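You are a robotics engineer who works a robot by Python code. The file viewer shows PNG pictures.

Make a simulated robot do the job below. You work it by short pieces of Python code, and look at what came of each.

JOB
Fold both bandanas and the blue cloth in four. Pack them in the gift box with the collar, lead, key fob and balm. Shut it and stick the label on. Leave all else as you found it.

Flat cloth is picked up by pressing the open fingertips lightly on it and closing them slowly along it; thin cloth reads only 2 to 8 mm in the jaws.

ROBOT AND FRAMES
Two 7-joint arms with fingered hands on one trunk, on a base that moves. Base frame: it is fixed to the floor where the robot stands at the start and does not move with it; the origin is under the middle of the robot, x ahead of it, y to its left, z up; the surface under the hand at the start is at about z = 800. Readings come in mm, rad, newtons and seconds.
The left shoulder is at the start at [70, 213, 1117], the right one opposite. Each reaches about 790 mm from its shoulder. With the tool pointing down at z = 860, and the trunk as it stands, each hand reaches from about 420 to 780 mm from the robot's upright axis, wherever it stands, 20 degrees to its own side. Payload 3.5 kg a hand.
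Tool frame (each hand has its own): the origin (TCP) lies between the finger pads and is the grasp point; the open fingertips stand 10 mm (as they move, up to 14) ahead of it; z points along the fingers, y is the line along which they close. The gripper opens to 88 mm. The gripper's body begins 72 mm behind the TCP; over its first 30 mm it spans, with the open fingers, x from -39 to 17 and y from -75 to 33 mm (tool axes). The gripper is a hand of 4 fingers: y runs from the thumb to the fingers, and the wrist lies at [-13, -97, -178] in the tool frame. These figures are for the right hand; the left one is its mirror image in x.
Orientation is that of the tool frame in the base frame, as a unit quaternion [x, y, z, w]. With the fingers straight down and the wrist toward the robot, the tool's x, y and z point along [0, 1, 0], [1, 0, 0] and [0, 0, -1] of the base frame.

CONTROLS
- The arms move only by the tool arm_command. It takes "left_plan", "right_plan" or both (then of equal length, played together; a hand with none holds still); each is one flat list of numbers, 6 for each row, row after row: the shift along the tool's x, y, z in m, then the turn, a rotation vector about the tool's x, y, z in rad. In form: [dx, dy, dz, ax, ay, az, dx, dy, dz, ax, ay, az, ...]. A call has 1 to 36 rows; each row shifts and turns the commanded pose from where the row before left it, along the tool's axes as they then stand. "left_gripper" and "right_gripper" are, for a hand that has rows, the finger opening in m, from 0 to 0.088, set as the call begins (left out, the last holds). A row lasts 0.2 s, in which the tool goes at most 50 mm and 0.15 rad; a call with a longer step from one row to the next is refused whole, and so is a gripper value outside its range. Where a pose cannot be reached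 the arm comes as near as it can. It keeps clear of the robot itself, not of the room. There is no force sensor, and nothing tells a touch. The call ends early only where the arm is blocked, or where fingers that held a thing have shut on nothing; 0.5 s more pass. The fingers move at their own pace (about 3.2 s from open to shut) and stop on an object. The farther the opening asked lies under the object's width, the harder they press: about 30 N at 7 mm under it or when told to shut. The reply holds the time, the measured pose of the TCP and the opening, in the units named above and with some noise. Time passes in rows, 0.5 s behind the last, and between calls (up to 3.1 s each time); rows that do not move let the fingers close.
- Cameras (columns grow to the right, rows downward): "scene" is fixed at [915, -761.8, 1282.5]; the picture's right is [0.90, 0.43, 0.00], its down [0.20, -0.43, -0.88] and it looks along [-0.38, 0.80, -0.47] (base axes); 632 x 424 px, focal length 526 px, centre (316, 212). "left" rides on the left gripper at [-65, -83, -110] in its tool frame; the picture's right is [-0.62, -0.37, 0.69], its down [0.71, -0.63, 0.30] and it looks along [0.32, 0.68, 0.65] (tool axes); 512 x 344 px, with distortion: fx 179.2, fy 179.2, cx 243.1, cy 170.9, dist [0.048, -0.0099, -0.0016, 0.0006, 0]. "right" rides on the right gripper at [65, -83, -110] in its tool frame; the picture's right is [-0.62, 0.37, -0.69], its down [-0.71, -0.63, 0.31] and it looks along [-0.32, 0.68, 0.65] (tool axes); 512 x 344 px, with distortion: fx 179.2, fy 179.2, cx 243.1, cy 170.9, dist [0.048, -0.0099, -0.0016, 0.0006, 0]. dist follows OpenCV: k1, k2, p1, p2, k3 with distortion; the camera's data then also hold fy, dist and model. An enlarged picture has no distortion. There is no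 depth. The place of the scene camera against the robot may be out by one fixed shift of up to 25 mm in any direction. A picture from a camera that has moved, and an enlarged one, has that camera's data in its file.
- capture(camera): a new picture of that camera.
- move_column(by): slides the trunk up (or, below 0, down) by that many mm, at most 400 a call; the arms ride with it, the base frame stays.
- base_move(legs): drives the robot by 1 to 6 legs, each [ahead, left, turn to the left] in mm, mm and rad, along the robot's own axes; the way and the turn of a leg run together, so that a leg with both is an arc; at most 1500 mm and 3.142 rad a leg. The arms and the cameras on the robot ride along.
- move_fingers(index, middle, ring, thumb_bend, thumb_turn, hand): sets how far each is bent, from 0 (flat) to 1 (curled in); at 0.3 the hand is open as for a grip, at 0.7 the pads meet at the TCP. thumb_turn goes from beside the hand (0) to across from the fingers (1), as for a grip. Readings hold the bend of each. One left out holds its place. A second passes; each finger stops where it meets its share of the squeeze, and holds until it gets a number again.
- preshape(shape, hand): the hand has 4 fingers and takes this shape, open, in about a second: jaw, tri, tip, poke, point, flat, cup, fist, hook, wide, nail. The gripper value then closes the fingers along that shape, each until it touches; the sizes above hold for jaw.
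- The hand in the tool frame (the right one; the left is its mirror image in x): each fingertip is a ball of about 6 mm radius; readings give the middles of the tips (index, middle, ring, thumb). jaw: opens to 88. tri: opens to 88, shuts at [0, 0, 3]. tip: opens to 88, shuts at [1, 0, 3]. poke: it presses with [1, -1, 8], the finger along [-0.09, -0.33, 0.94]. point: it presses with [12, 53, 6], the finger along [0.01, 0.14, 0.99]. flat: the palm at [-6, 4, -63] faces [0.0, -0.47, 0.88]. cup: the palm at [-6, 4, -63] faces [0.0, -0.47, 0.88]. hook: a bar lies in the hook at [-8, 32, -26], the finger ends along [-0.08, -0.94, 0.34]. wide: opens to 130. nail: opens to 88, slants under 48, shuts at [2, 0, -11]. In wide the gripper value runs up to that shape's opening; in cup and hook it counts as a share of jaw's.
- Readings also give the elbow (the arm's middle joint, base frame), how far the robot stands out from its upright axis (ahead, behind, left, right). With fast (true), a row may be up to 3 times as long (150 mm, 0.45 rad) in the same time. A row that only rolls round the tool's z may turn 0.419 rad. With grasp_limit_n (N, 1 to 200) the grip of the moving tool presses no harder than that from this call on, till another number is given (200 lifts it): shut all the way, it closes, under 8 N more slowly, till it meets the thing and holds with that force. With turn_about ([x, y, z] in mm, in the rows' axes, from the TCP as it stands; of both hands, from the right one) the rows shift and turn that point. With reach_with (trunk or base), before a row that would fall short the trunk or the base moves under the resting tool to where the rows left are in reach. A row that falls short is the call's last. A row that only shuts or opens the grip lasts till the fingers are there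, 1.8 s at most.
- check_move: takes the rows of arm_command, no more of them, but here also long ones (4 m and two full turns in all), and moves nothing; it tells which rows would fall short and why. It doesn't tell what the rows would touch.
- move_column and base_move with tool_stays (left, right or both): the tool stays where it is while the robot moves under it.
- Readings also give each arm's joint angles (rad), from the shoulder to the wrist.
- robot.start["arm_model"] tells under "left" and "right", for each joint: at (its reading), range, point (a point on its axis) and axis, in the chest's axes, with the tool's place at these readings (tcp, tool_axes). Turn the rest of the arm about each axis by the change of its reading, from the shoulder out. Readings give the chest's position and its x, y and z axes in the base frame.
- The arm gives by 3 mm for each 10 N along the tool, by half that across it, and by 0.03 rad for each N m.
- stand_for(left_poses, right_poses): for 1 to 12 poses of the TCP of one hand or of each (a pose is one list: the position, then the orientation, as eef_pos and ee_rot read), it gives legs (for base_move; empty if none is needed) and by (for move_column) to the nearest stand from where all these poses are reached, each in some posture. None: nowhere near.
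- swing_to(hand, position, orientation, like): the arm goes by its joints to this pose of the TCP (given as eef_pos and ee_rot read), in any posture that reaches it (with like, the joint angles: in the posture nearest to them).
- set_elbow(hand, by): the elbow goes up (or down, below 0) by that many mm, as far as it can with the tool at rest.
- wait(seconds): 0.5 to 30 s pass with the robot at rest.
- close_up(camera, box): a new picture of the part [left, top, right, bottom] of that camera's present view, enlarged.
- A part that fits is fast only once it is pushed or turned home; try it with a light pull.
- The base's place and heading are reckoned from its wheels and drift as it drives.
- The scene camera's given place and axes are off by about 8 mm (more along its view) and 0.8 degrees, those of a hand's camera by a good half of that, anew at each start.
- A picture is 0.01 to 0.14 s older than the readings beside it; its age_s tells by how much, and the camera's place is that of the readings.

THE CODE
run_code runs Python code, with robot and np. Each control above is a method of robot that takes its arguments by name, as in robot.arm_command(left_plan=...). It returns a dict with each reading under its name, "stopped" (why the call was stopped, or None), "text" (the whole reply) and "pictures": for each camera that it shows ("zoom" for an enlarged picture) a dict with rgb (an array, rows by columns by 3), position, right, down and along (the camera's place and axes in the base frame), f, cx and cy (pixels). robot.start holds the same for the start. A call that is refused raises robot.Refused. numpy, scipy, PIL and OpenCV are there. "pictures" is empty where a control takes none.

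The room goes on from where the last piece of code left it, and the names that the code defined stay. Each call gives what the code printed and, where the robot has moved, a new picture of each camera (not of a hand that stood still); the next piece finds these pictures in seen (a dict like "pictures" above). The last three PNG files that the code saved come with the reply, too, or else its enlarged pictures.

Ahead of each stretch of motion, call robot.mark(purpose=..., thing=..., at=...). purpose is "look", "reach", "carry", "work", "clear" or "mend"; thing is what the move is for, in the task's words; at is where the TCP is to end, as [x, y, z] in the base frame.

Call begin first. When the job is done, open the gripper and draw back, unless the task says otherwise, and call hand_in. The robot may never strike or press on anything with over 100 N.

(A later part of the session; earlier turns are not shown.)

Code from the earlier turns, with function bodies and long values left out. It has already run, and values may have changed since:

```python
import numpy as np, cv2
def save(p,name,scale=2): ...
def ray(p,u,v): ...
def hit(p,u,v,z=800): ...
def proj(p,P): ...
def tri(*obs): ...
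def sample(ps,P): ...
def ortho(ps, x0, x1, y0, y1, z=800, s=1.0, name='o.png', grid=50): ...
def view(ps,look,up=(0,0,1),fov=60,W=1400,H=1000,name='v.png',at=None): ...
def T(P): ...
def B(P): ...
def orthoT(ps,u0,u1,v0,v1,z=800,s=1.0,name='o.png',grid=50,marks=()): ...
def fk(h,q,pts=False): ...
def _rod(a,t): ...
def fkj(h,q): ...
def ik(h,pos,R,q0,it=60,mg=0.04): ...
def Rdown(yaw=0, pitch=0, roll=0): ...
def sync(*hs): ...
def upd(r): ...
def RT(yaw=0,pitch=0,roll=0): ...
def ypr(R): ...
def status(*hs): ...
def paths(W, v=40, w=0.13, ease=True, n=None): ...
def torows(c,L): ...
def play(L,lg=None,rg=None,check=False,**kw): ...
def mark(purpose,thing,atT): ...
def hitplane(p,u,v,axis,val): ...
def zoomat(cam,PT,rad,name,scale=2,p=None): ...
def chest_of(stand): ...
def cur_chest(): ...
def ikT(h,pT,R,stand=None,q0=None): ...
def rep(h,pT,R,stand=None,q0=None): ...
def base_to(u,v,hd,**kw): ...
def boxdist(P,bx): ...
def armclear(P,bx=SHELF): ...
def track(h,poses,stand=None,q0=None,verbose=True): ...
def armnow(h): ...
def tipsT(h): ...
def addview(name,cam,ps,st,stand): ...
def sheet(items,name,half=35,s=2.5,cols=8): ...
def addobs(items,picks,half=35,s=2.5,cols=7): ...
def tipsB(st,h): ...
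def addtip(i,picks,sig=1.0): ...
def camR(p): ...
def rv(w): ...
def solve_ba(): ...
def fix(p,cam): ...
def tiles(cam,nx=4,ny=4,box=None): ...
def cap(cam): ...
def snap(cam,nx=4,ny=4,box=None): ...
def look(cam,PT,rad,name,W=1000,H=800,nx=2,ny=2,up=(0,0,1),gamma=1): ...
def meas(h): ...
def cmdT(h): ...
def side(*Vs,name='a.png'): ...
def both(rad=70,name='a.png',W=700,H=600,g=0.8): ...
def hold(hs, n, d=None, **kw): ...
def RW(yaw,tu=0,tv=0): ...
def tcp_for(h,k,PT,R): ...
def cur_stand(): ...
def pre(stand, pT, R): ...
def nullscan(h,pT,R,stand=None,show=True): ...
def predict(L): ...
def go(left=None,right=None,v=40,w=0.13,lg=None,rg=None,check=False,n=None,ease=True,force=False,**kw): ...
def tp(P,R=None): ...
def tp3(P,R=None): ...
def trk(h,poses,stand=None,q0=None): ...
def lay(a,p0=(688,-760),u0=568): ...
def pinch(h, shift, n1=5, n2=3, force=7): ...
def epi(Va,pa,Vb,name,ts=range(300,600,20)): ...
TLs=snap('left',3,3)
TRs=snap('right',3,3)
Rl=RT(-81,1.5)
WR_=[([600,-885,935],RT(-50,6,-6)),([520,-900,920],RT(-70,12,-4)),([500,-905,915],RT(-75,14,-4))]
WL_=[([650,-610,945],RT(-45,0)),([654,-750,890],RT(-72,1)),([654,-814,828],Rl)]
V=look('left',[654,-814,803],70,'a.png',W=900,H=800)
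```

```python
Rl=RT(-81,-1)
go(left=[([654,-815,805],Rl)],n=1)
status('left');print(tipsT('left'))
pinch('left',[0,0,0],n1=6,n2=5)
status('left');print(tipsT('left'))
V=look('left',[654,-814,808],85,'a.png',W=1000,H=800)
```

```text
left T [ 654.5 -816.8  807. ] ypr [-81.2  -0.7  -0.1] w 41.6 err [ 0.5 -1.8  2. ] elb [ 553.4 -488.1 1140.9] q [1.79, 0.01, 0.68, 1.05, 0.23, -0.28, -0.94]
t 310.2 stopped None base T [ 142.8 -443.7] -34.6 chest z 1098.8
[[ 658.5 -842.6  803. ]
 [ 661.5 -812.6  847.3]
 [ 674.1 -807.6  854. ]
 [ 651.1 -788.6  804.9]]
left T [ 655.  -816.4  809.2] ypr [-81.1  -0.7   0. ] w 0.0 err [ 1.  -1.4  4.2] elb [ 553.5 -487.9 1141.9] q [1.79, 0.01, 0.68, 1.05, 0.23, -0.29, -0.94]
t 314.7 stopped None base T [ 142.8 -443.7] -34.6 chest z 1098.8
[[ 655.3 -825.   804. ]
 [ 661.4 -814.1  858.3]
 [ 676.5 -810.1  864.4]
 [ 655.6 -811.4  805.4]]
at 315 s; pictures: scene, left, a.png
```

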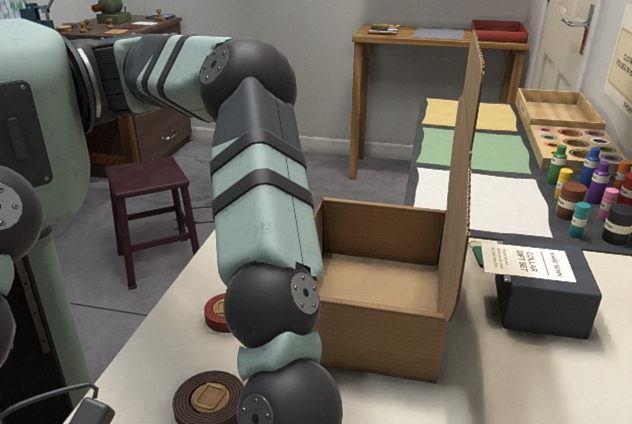

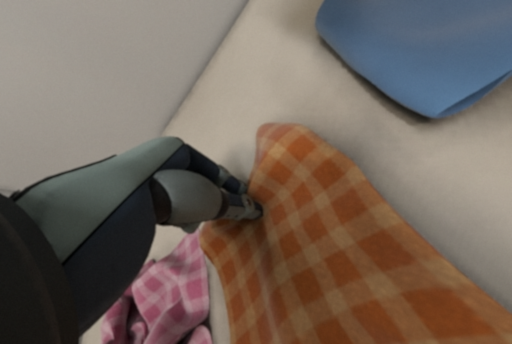

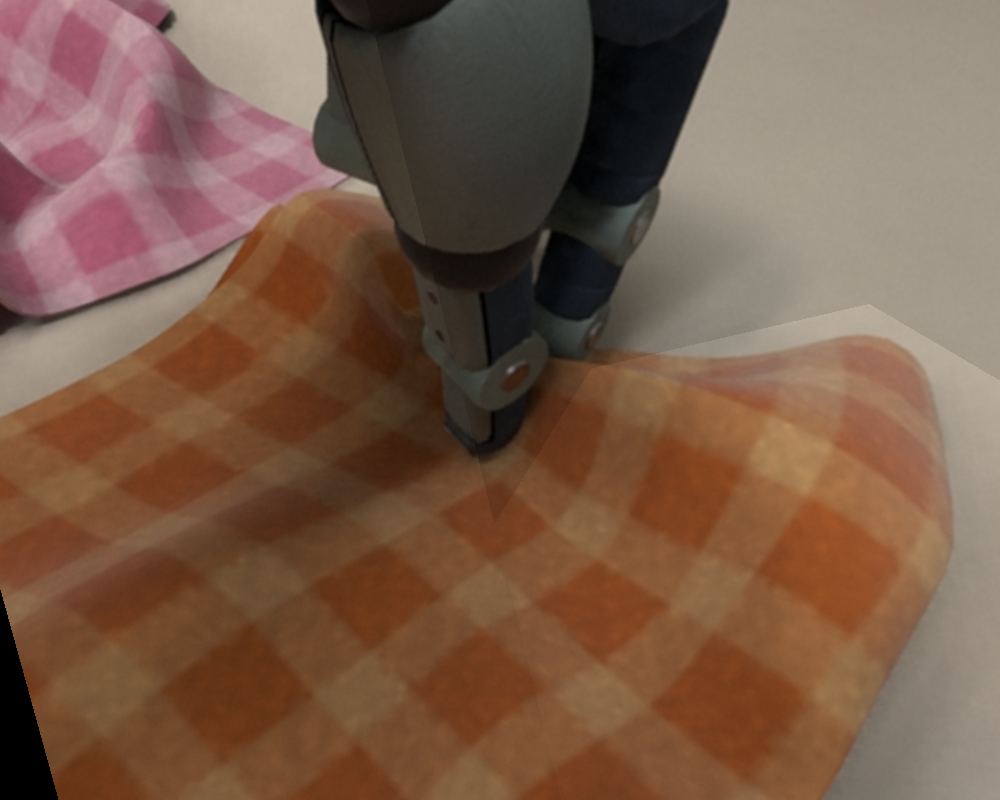

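```python
mark('work','orange bandana',[651,-775,850])
go(left=[([654,-808,822],Rl),([651,-775,850],RT(-82,0))],v=[10,18],lg=0,grasp_limit_n=15)
status('left')
V=look('left',[651,-775,830],105,None,W=1000,H=800)
V2=look('right',[640,-810,820],100,None,W=800,H=800)
side(V,V2)
```

```text
left T [ 651.3 -775.1  848.9] ypr [-82.5  -0.   -0.1] w 0.0 err [ 0.3 -0.1 -1.1] elb [ 570.3 -440.5 1188.1] q [1.96, 0.18, 0.72, 1.35, 0.25, -0.22, -0.97]
t 316.4 stopped None base T [ 142.8 -443.7] -34.6 chest z 1098.4
at 316 s; pictures: scene, left, a.png
```

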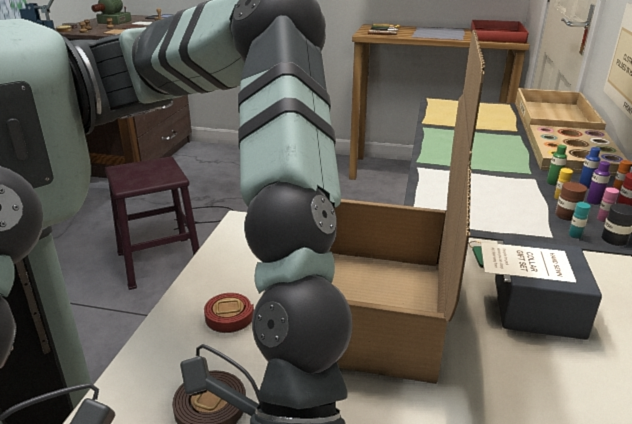

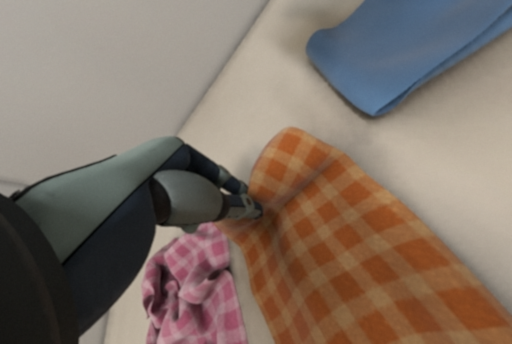

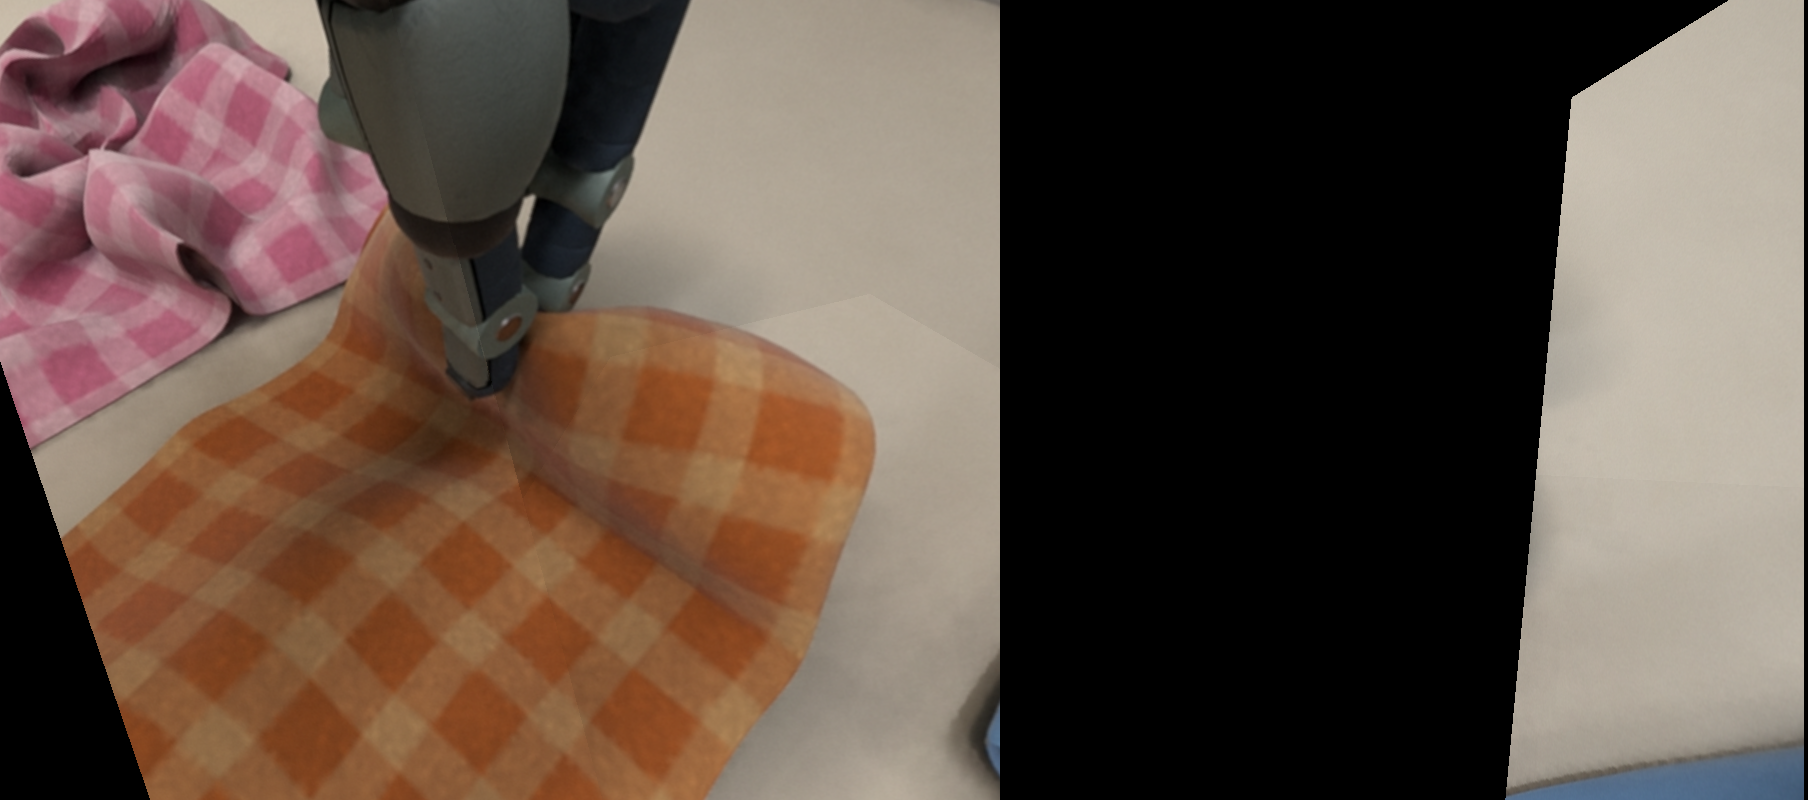

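```python
mark('work','orange bandana',[643,-672,862])
go(left=[([648,-735,880],RT(-83,0)),([646,-708,886],RT(-84,0)),([643,-672,862],RT(-85,0))],v=16)
status('left')
V=look('left',[645,-660,820],120,'a.png',W=1000,H=800)
TLs=snap('left',3,3)
a=orthoT(TLs,540,760,-780,-520,z=803,s=3,name='o.png',grid=20);
V1=look('scene',[640,-570,820],100,'b.png',W=800,H=500,nx=2,ny=2)
```

```text
left T [ 643.9 -671.3  861.4] ypr [-85.2  -0.1  -0.2] w 0.0 err [ 0.9  0.7 -0.6] elb [ 586.  -350.9 1225. ] q [2.14, 0.46, 0.61, 1.75, 0.2, -0.13, -1.1]
t 318.5 stopped None base T [ 142.8 -443.7] -34.6 chest z 1098.2
at 319 s; pictures: scene, left, a.png, o.png, b.png
```

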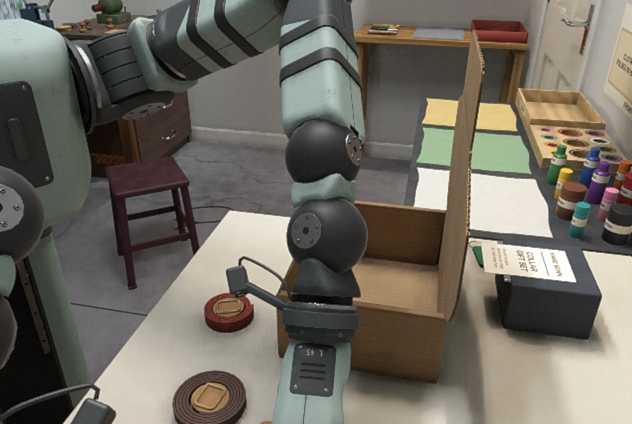

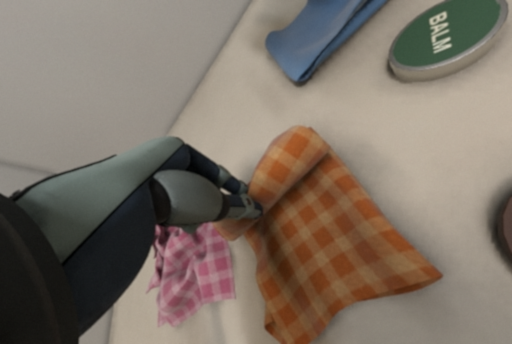

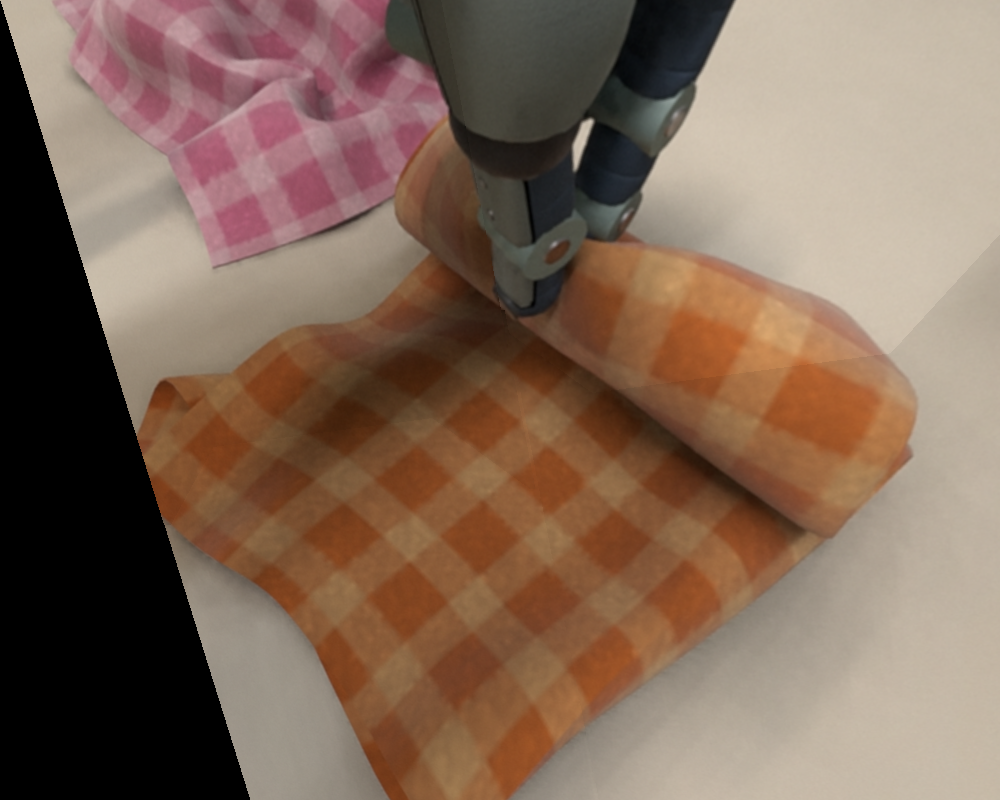

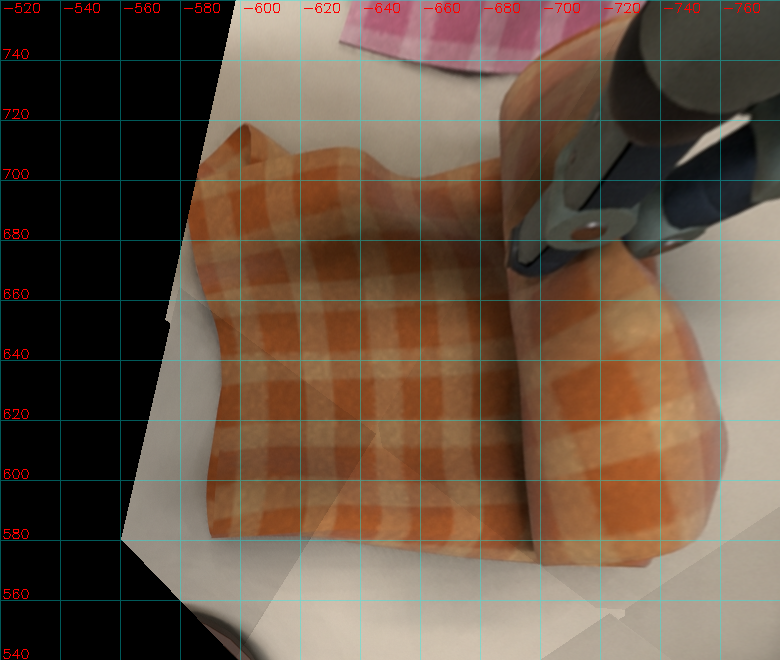

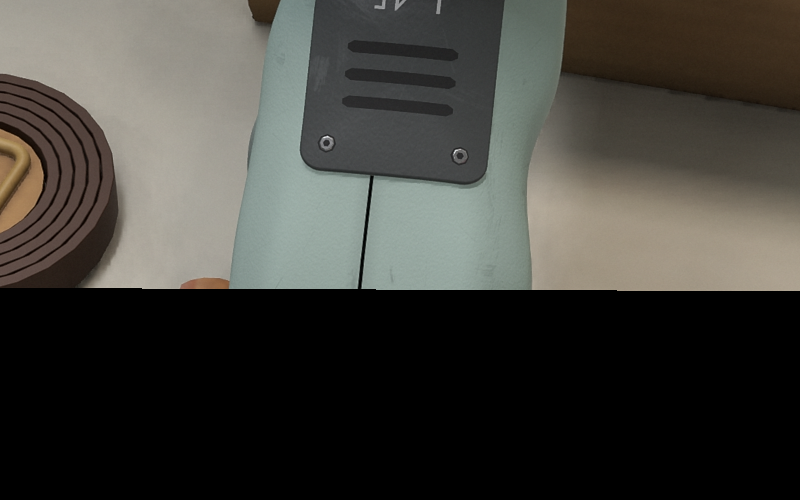

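```python
Rl=RT(-85,0)
mark('work','orange bandana',[642,-656,820])
go(left=[([642,-658,838],Rl),([642,-656,820],Rl)],v=12)
status('left')
Va=look('left',[642,-670,815],95,None,W=900,H=750)
go(left=[([642,-660,828],Rl)],lg=70,n=8)
status('left');print(tipsT('left'))
Vb=look('left',[642,-670,815],95,None,W=900,H=750)
side(Va,Vb)
TLs=snap('left',3,3)
a=orthoT(TLs,540,760,-780,-560,z=810,s=3.5,name='o.png',grid=20);
```

```text
left T [ 642.4 -655.3  818.9] ypr [-85.1  -0.   -0.2] w 0.0 err [ 0.4  0.7 -1.1] elb [ 595.8 -349.2 1201.9] q [2.06, 0.48, 0.56, 1.77, 0.14, -0.05, -1.16]
t 319.9 stopped None base T [ 142.8 -443.7] -34.6 chest z 1098.3
left T [ 643.3 -659.5  826.4] ypr [-85.1  -0.   -0.2] w 69.2 err [ 1.3  0.5 -1.6] elb [ 594.3 -350.7 1207. ] q [2.07, 0.47, 0.57, 1.76, 0.15, -0.07, -1.15]
t 322.5 stopped None base T [ 142.8 -443.7] -34.6 chest z 1098.2
[[ 646.6 -700.5  823.6]
 [ 649.9 -656.4  865.2]
 [ 663.3 -651.9  873.5]
 [ 639.9 -618.5  824.2]]
at 322 s; pictures: scene, left, a.png, o.png
```

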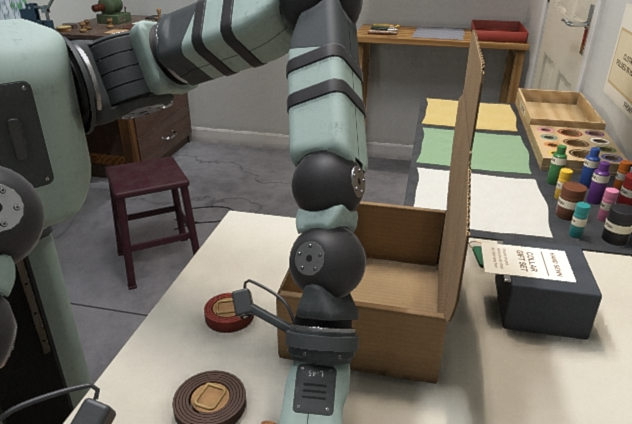

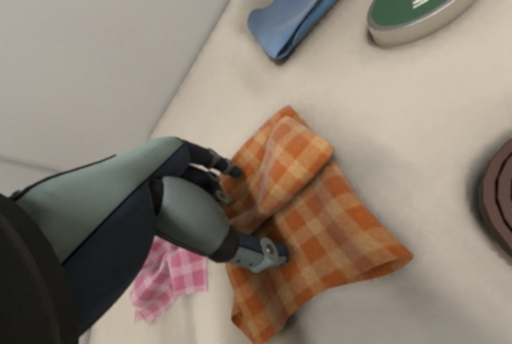

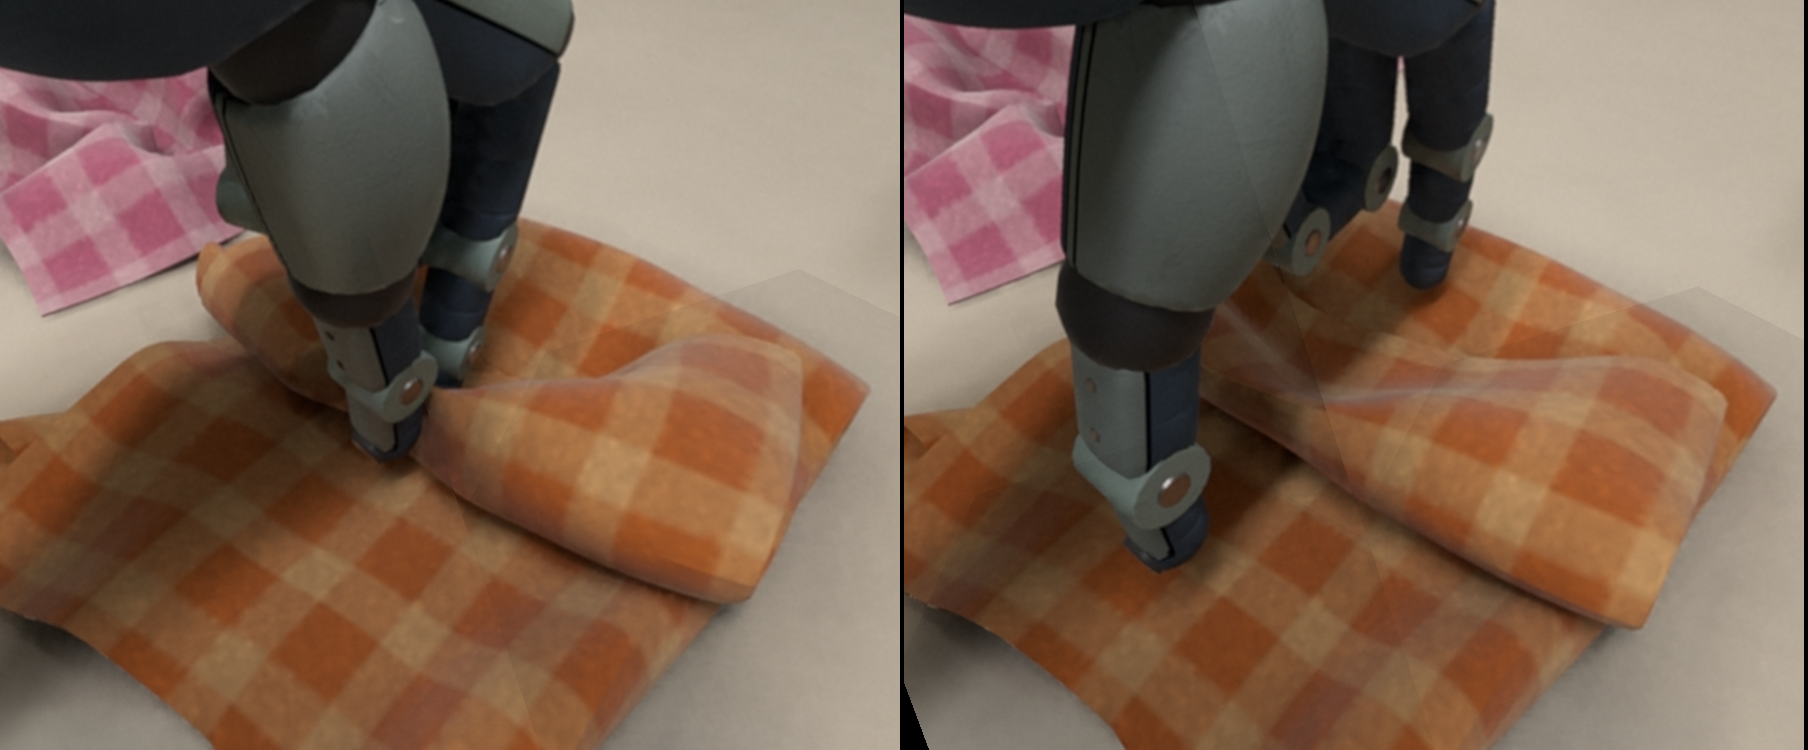

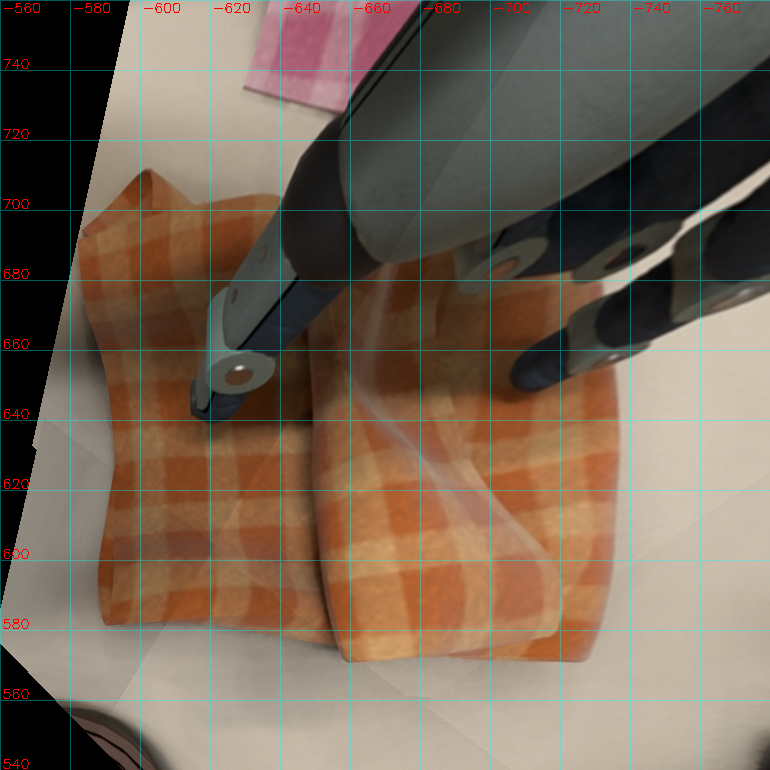

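```python
Rl=RT(-3,1)
WL_=[([643,-672,865],RT(-75,0)),([643,-715,872],RT(-35,0)),([643,-742,850],Rl)]
WR_=[([530,-905,985],RT(-62,16,-5)),([580,-902,1060],RT(-42,20,-8)),([600,-900,1090],RT(-30,20,-8))]
go(left=WL_,right=WR_,v=35,check=True)
mark('work','orange bandana',WL_[-1][0])
go(left=WL_,right=WR_,v=35,lg=88)
status();print(tipsT('left'))
V=look('left',[645,-690,812],100,'a.png',W=1000,H=800)
orthoT(V['tiles'],540,760,-780,-560,z=812,s=3.5,name='o.png',grid=20);
V2=look('right',[645,-690,812],100,'b.png',W=800,H=700)
```

```text
left {'shelf': 156, 'wing': 119, 'lid': 137} ik miss 0
right {'shelf': 93, 'wing': 338, 'lid': 388} ik miss 0
13 rows: every row is in reach
left T [ 644.4 -741.8  848.6] ypr [-3.3  0.9 -0.4] w 85.6 err [ 1.4  0.2 -1.4] elb [ 503.2 -522.7 1192.9] q [1.97, -0.17, 0.82, 1.32, 1.15, 0.03, 0.45]
right T [ 598.5 -899.8 1089.7] ypr [-29.9  20.   -8.2] w 35.6 err [-1.5  0.2 -0.3] elb [ 212.1 -784.  1333. ] q [2.56, 0.15, 0.65, 1.62, 0.69, 0.06, -0.25]
t 326.2 stopped None base T [ 142.8 -443.7] -34.6 chest z 1099.9
[[ 692.3 -744.9  846.6]
 [ 641.6 -734.6  887.3]
 [ 639.  -720.7  895.5]
 [ 594.5 -738.6  846.6]]
at 326 s; pictures: scene, right, left, a.png, o.png, b.png
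```

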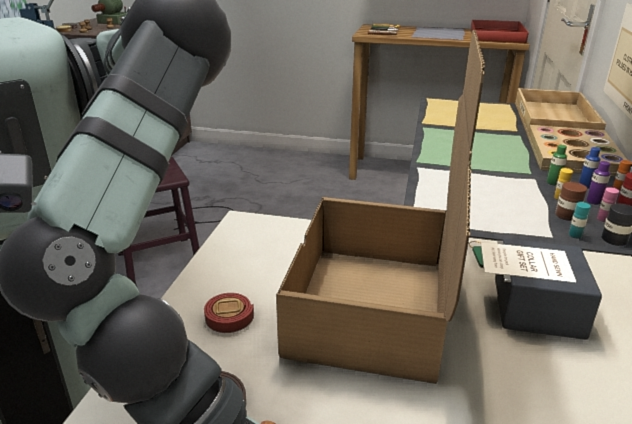

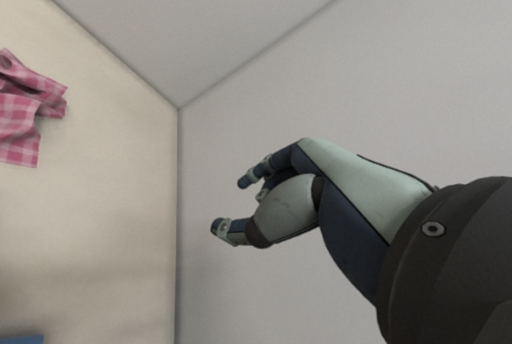

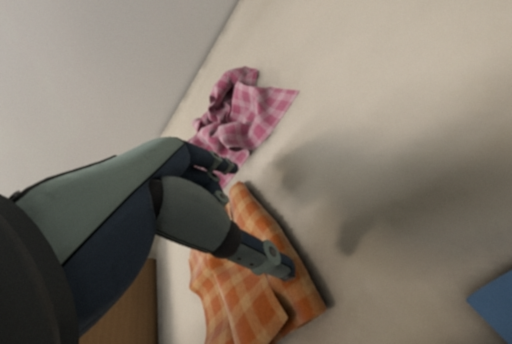

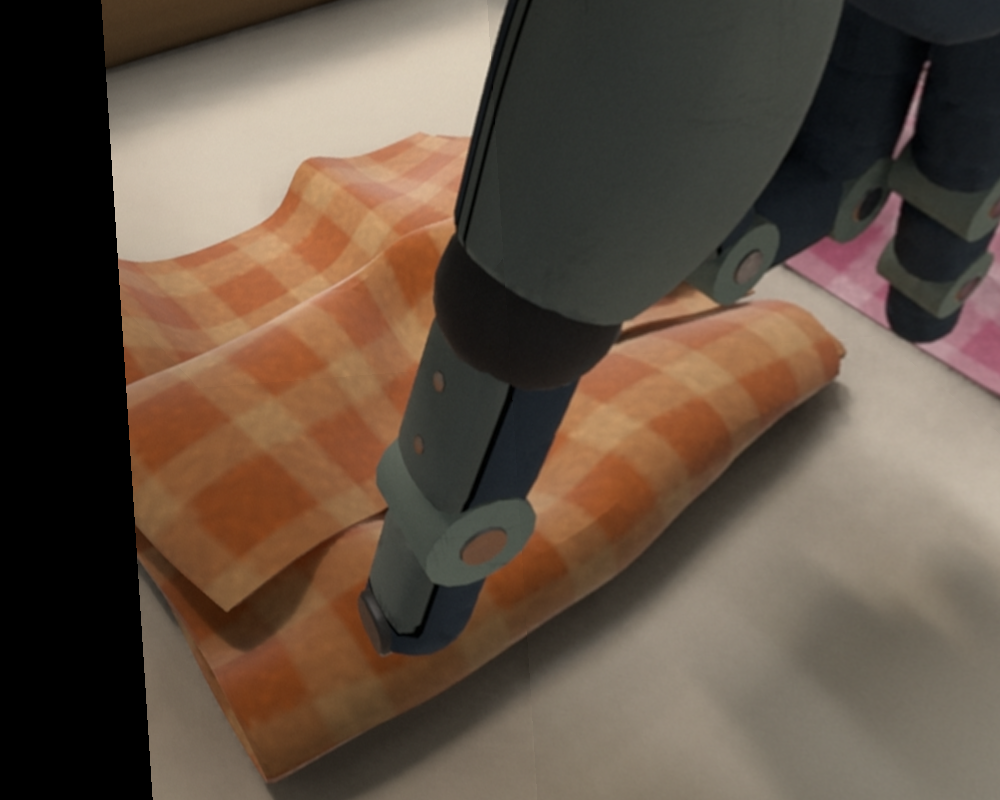

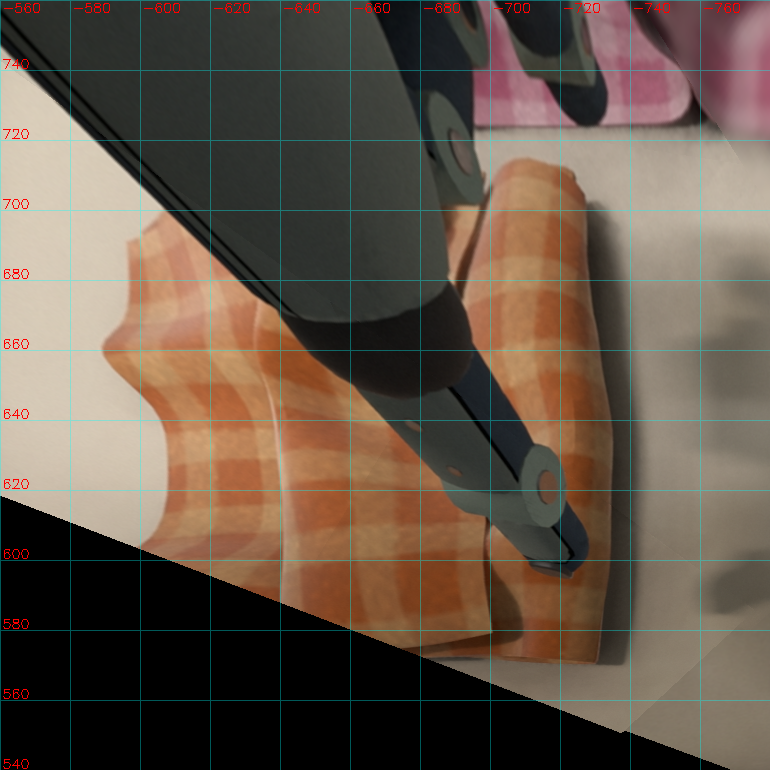

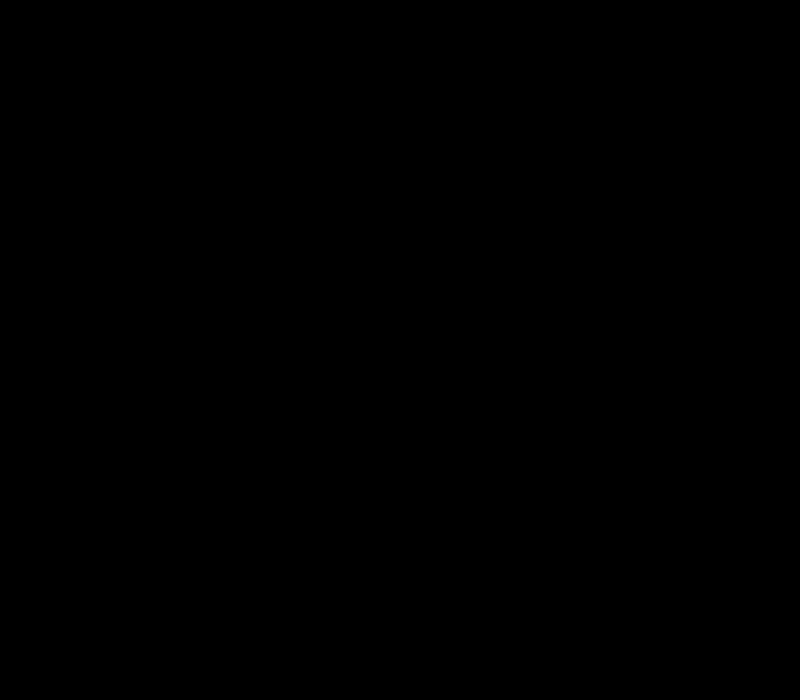

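```python
Rl=RT(0,0)
W=[([641,-722,830],Rl),([641,-713,815],Rl),([641,-685,815],Rl),([641,-655,818],Rl)]
mark('work','orange bandana',W[-1][0])
go(left=W,v=[18,12,14,16])
status('left');print(tipsT('left'))
V=look('left',[645,-660,815],100,'a.png',W=1000,H=800)
```

```text
left T [ 642.7 -654.8  817.2] ypr [-0.3  0.1 -0.1] w 86.0 err [ 1.7  0.2 -0.8] elb [ 545.  -475.8 1197.2] q [1.98, 0.04, 0.81, 1.7, 1.18, 0.2, 0.63]
t 328.4 stopped None base T [ 142.8 -443.7] -34.6 chest z 1098.5
[[ 690.6 -655.3  814.5]
 [ 640.1 -648.   856. ]
 [ 636.8 -634.3  864.3]
 [ 592.6 -654.2  816. ]]
at 328 s; pictures: scene, left, a.png
```

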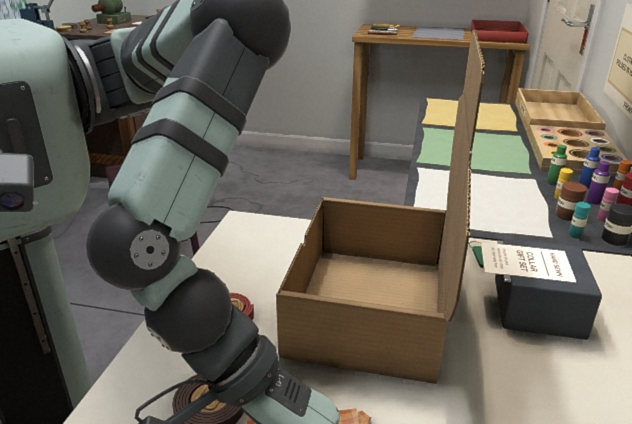

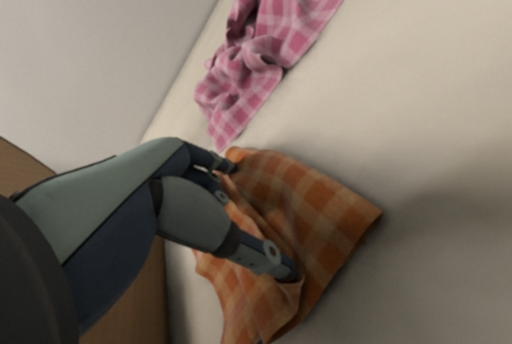

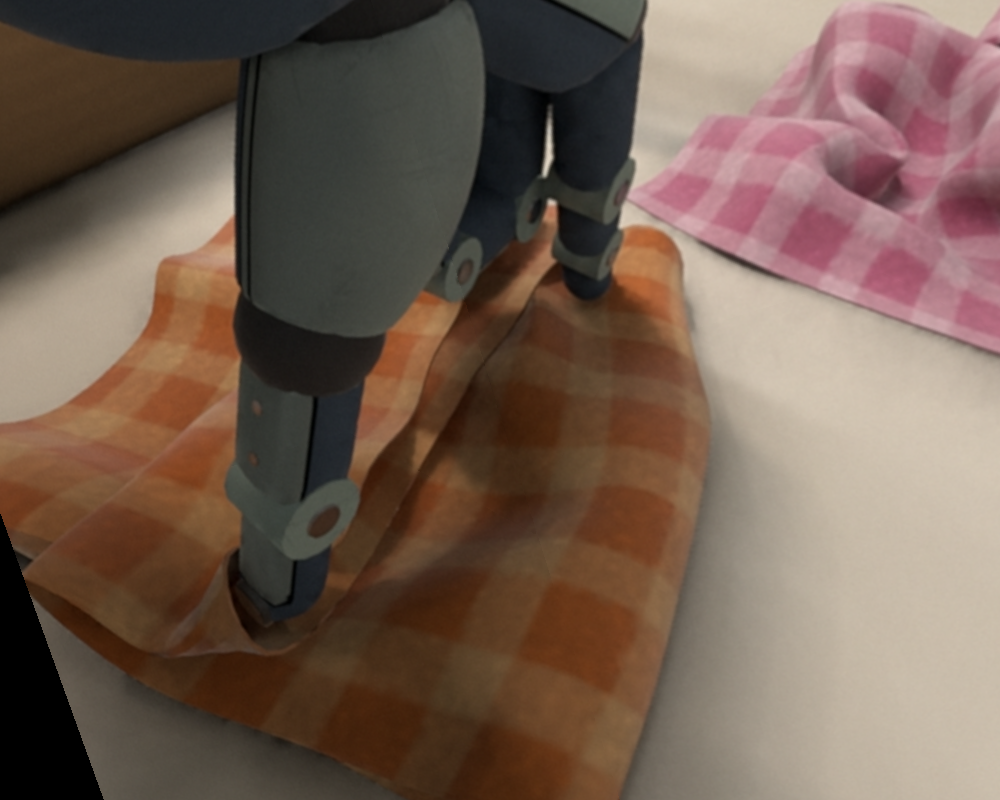

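```python
TLs=snap('left',3,3)
orthoT(TLs,540,760,-780,-530,z=810,s=3.5,name='o.png',grid=20,marks=[tipsT('left')[0],tipsT('left')[3]]);
V1=look('scene',[640,-560,820],100,'b.png',W=900,H=500,nx=2,ny=2)
```

```text
at 328 s; pictures: o.png, b.png
```

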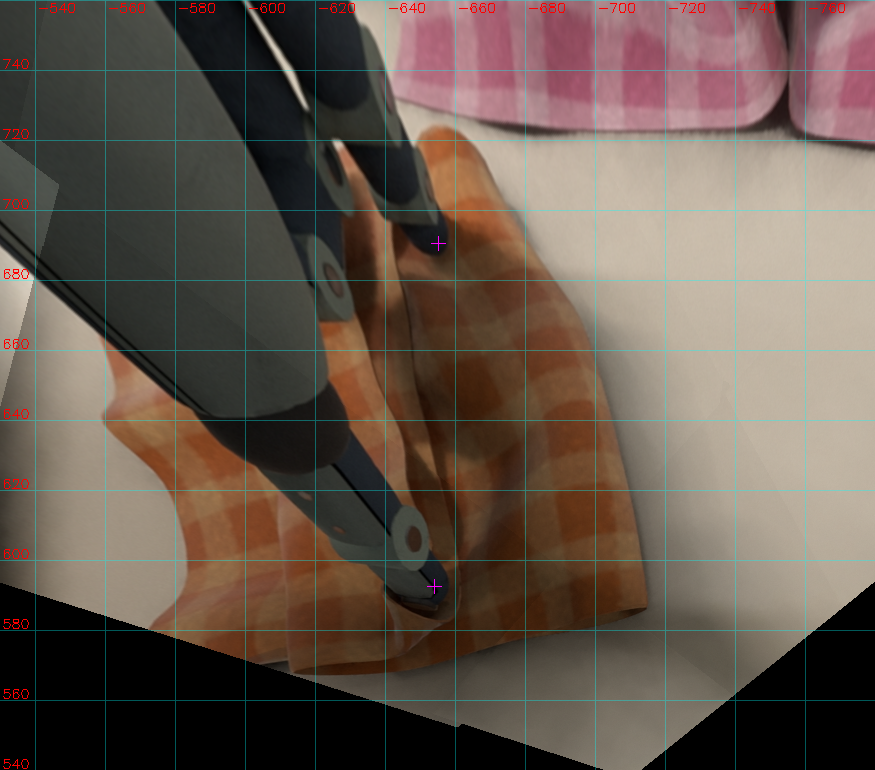

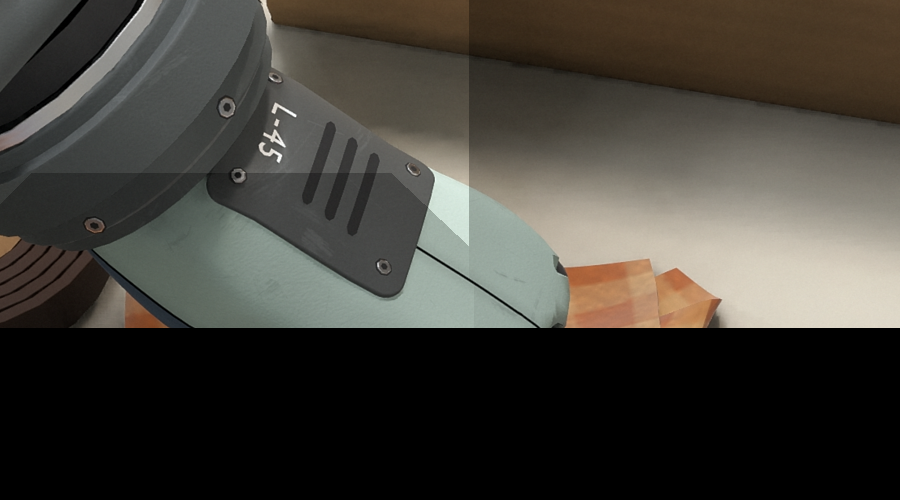

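```python
W=[([641,-662,828],RT(0,0)),([643,-672,860],RT(-20,0)),([648,-680,875],RT(-72,0))]
mark('reach','orange bandana',W[-1][0])
go(left=W,v=[14,25,25],lg=50)
status('left');print(tipsT('left'))
V=look('left',[645,-650,812],100,'a.png',W=1000,H=800)
TLs=snap('left',3,3)
orthoT(TLs,540,760,-760,-530,z=810,s=3.5,name='o.png',grid=20,marks=[tipsT('left')[0],tipsT('left')[3]]);
```

```text
left T [ 649.3 -680.   873.9] ypr [-72.4   0.4   0. ] w 50.4 err [ 1.3  0.  -1.1] elb [ 583.3 -353.3 1229.2] q [2.15, 0.45, 0.69, 1.79, 0.35, 0.01, -0.89]
t 331.8 stopped None base T [ 142.8 -443.7] -34.6 chest z 1098.8
[[ 658.4 -709.8  870.2]
 [ 654.8 -675.3  912.7]
 [ 666.8 -667.9  921. ]
 [ 639.3 -650.1  871.3]]
at 332 s; pictures: scene, left, a.png, o.png
```

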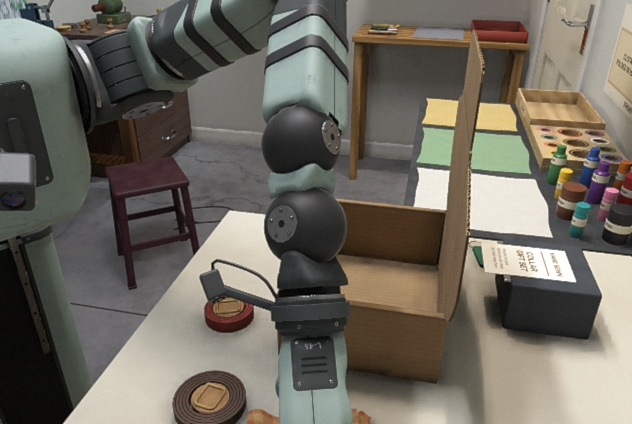

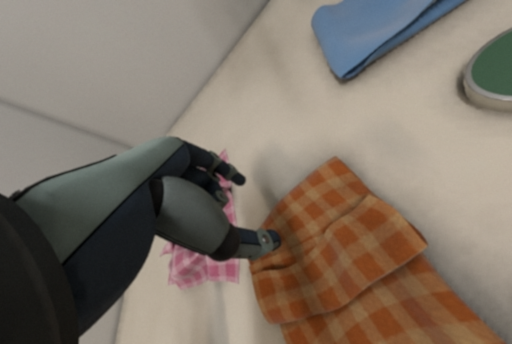

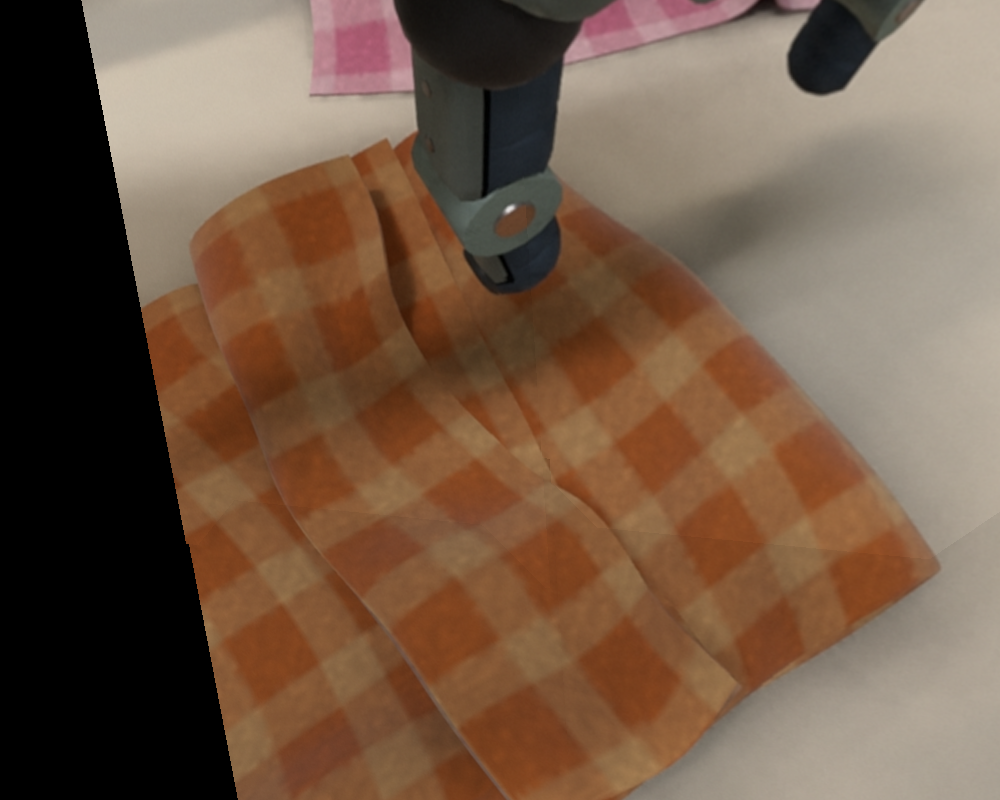

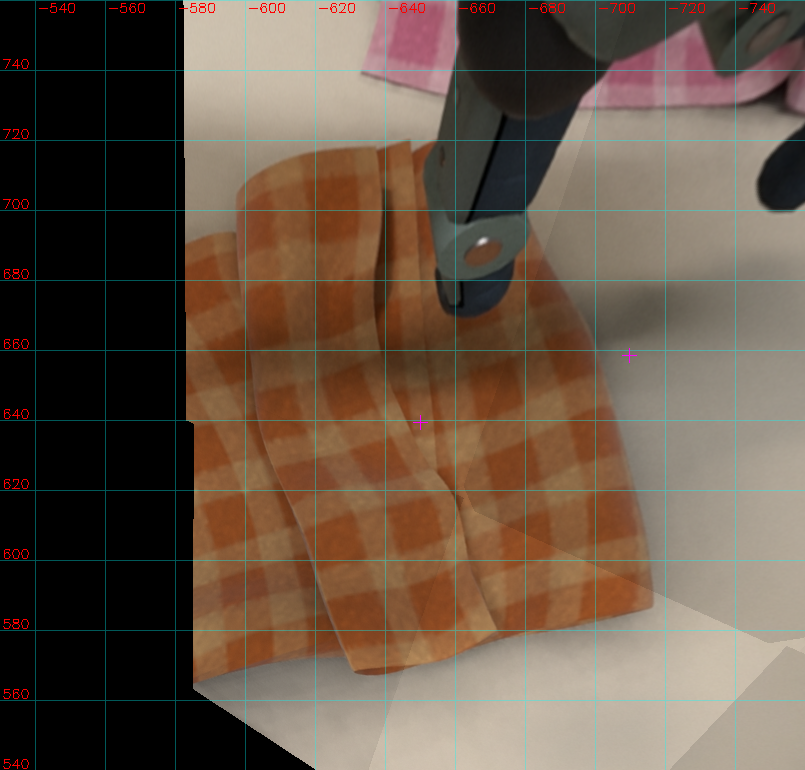

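```python
n_=np.array([0.342,-0.94,0]);edge=np.array([640,-654,0.])
idx=edge+n_*34+[0,0,805.8]
def spread_pose(w,yaw,idxT,dzt=3.2):
    d=13+w;pt=-np.degrees(np.arctan2(dzt-(0.0),d))
    R=RT(yaw,pt)
    return tcp_for('left',[0,6.5+w/2,3.9-1.6*w/88],idxT,R),R
p0_,R0p=spread_pose(12,-70,idx)
mark('work','orange bandana',p0_)
go(left=[(p0_+[0,0,22],R0p),(p0_,R0p)],v=[16,9],lg=12)
status('left');print(tipsT('left'))
V=look('left',[645,-665,808],70,'a.png',W=1000,H=800)
```

```text
left T [ 649.  -675.5  810.8] ypr [-70.4  -6.9  -0.1] w 9.6 err [ 1.4 -0.8 -0.2] elb [ 589.6 -388.5 1196.9] q [2.0, 0.36, 0.68, 1.67, 0.39, -0.01, -0.87]
t 333.4 stopped None base T [ 142.8 -443.7] -34.6 chest z 1098.5
[[ 650.7 -686.1  806. ]
 [ 656.  -675.2  849.7]
 [ 668.2 -668.4  858.3]
 [ 644.9 -661.8  809.6]]
at 334 s; pictures: scene, left, a.png
```

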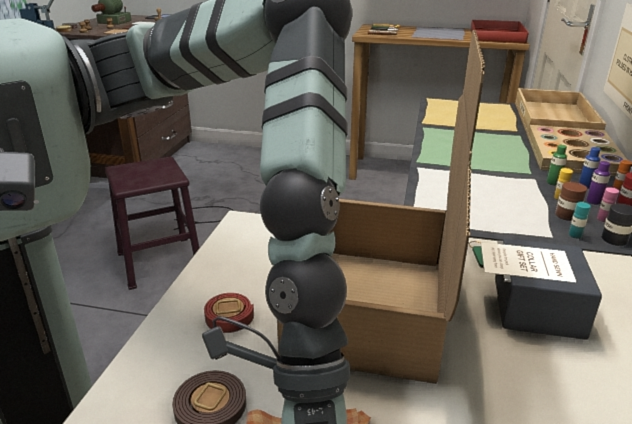

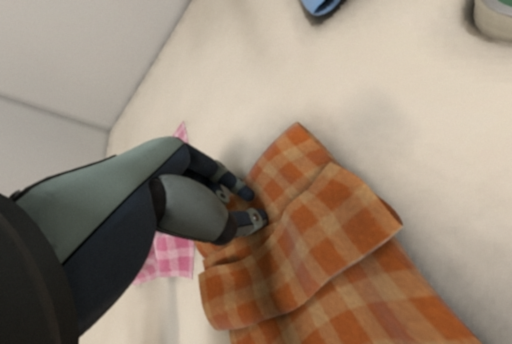

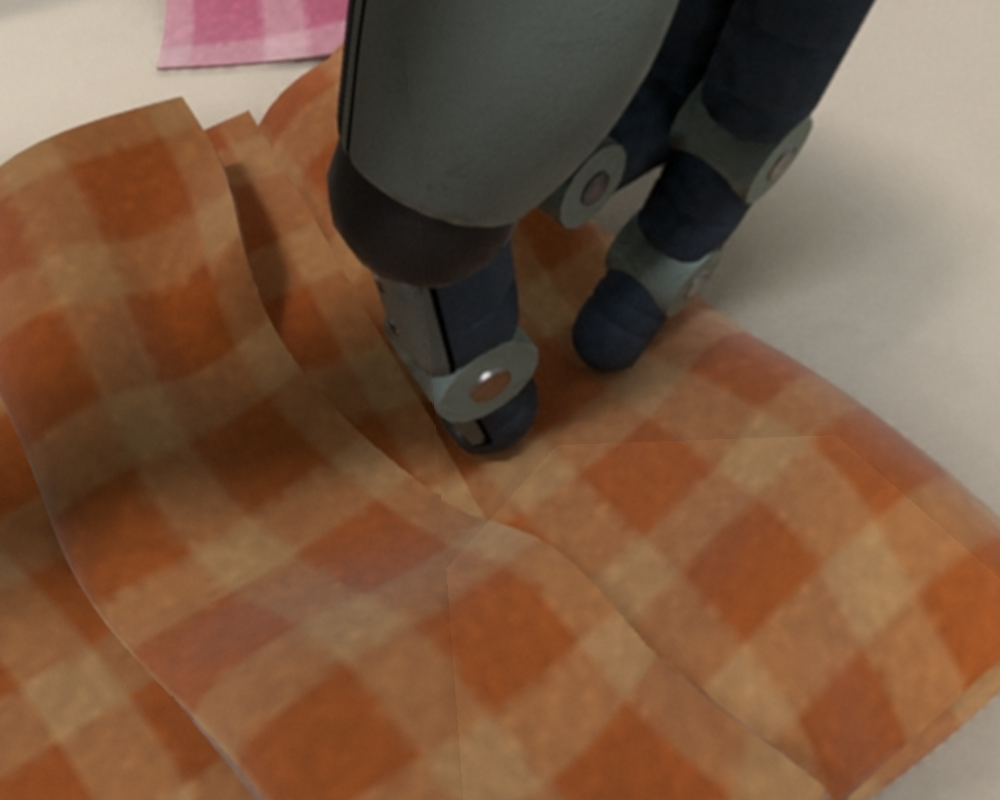

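```python
idx=edge+n_*34+[-1,0,804.8]
rows=[spread_pose(w,-70,idx,dzt=2.2 if w<50 else 2.2+(w-50)*0.06) for w in list(np.linspace(14,86,14))+[86]]
L={'left':[(B(p),R) for p,R in rows]}
mark('work','orange bandana',rows[-1][0])
play(L,lg=88)
status('left');print(tipsT('left'))
V=look('left',[640,-635,808],100,'a.png',W=1000,H=800)
TLs=snap('left',3,3)
orthoT(TLs,540,760,-760,-520,z=808,s=3.5,name='o.png',grid=20,marks=[tipsT('left')[0],tipsT('left')[3]]);
```

```text
left T [ 635.3 -639.   807.9] ypr [-70.4  -2.1   0. ] w 78.4 err [ 1.6  0.6 -1.4] elb [ 598.  -344.2 1200. ] q [2.05, 0.5, 0.62, 1.88, 0.3, 0.17, -0.93]
t 336.9 stopped None base T [ 142.8 -443.7] -34.6 chest z 1098.4
[[ 651.9 -685.1  804.3]
 [ 641.2 -635.7  846.8]
 [ 653.1 -628.3  855.2]
 [ 619.1 -591.9  808.9]]
at 339 s; pictures: scene, left, a.png, o.png
```

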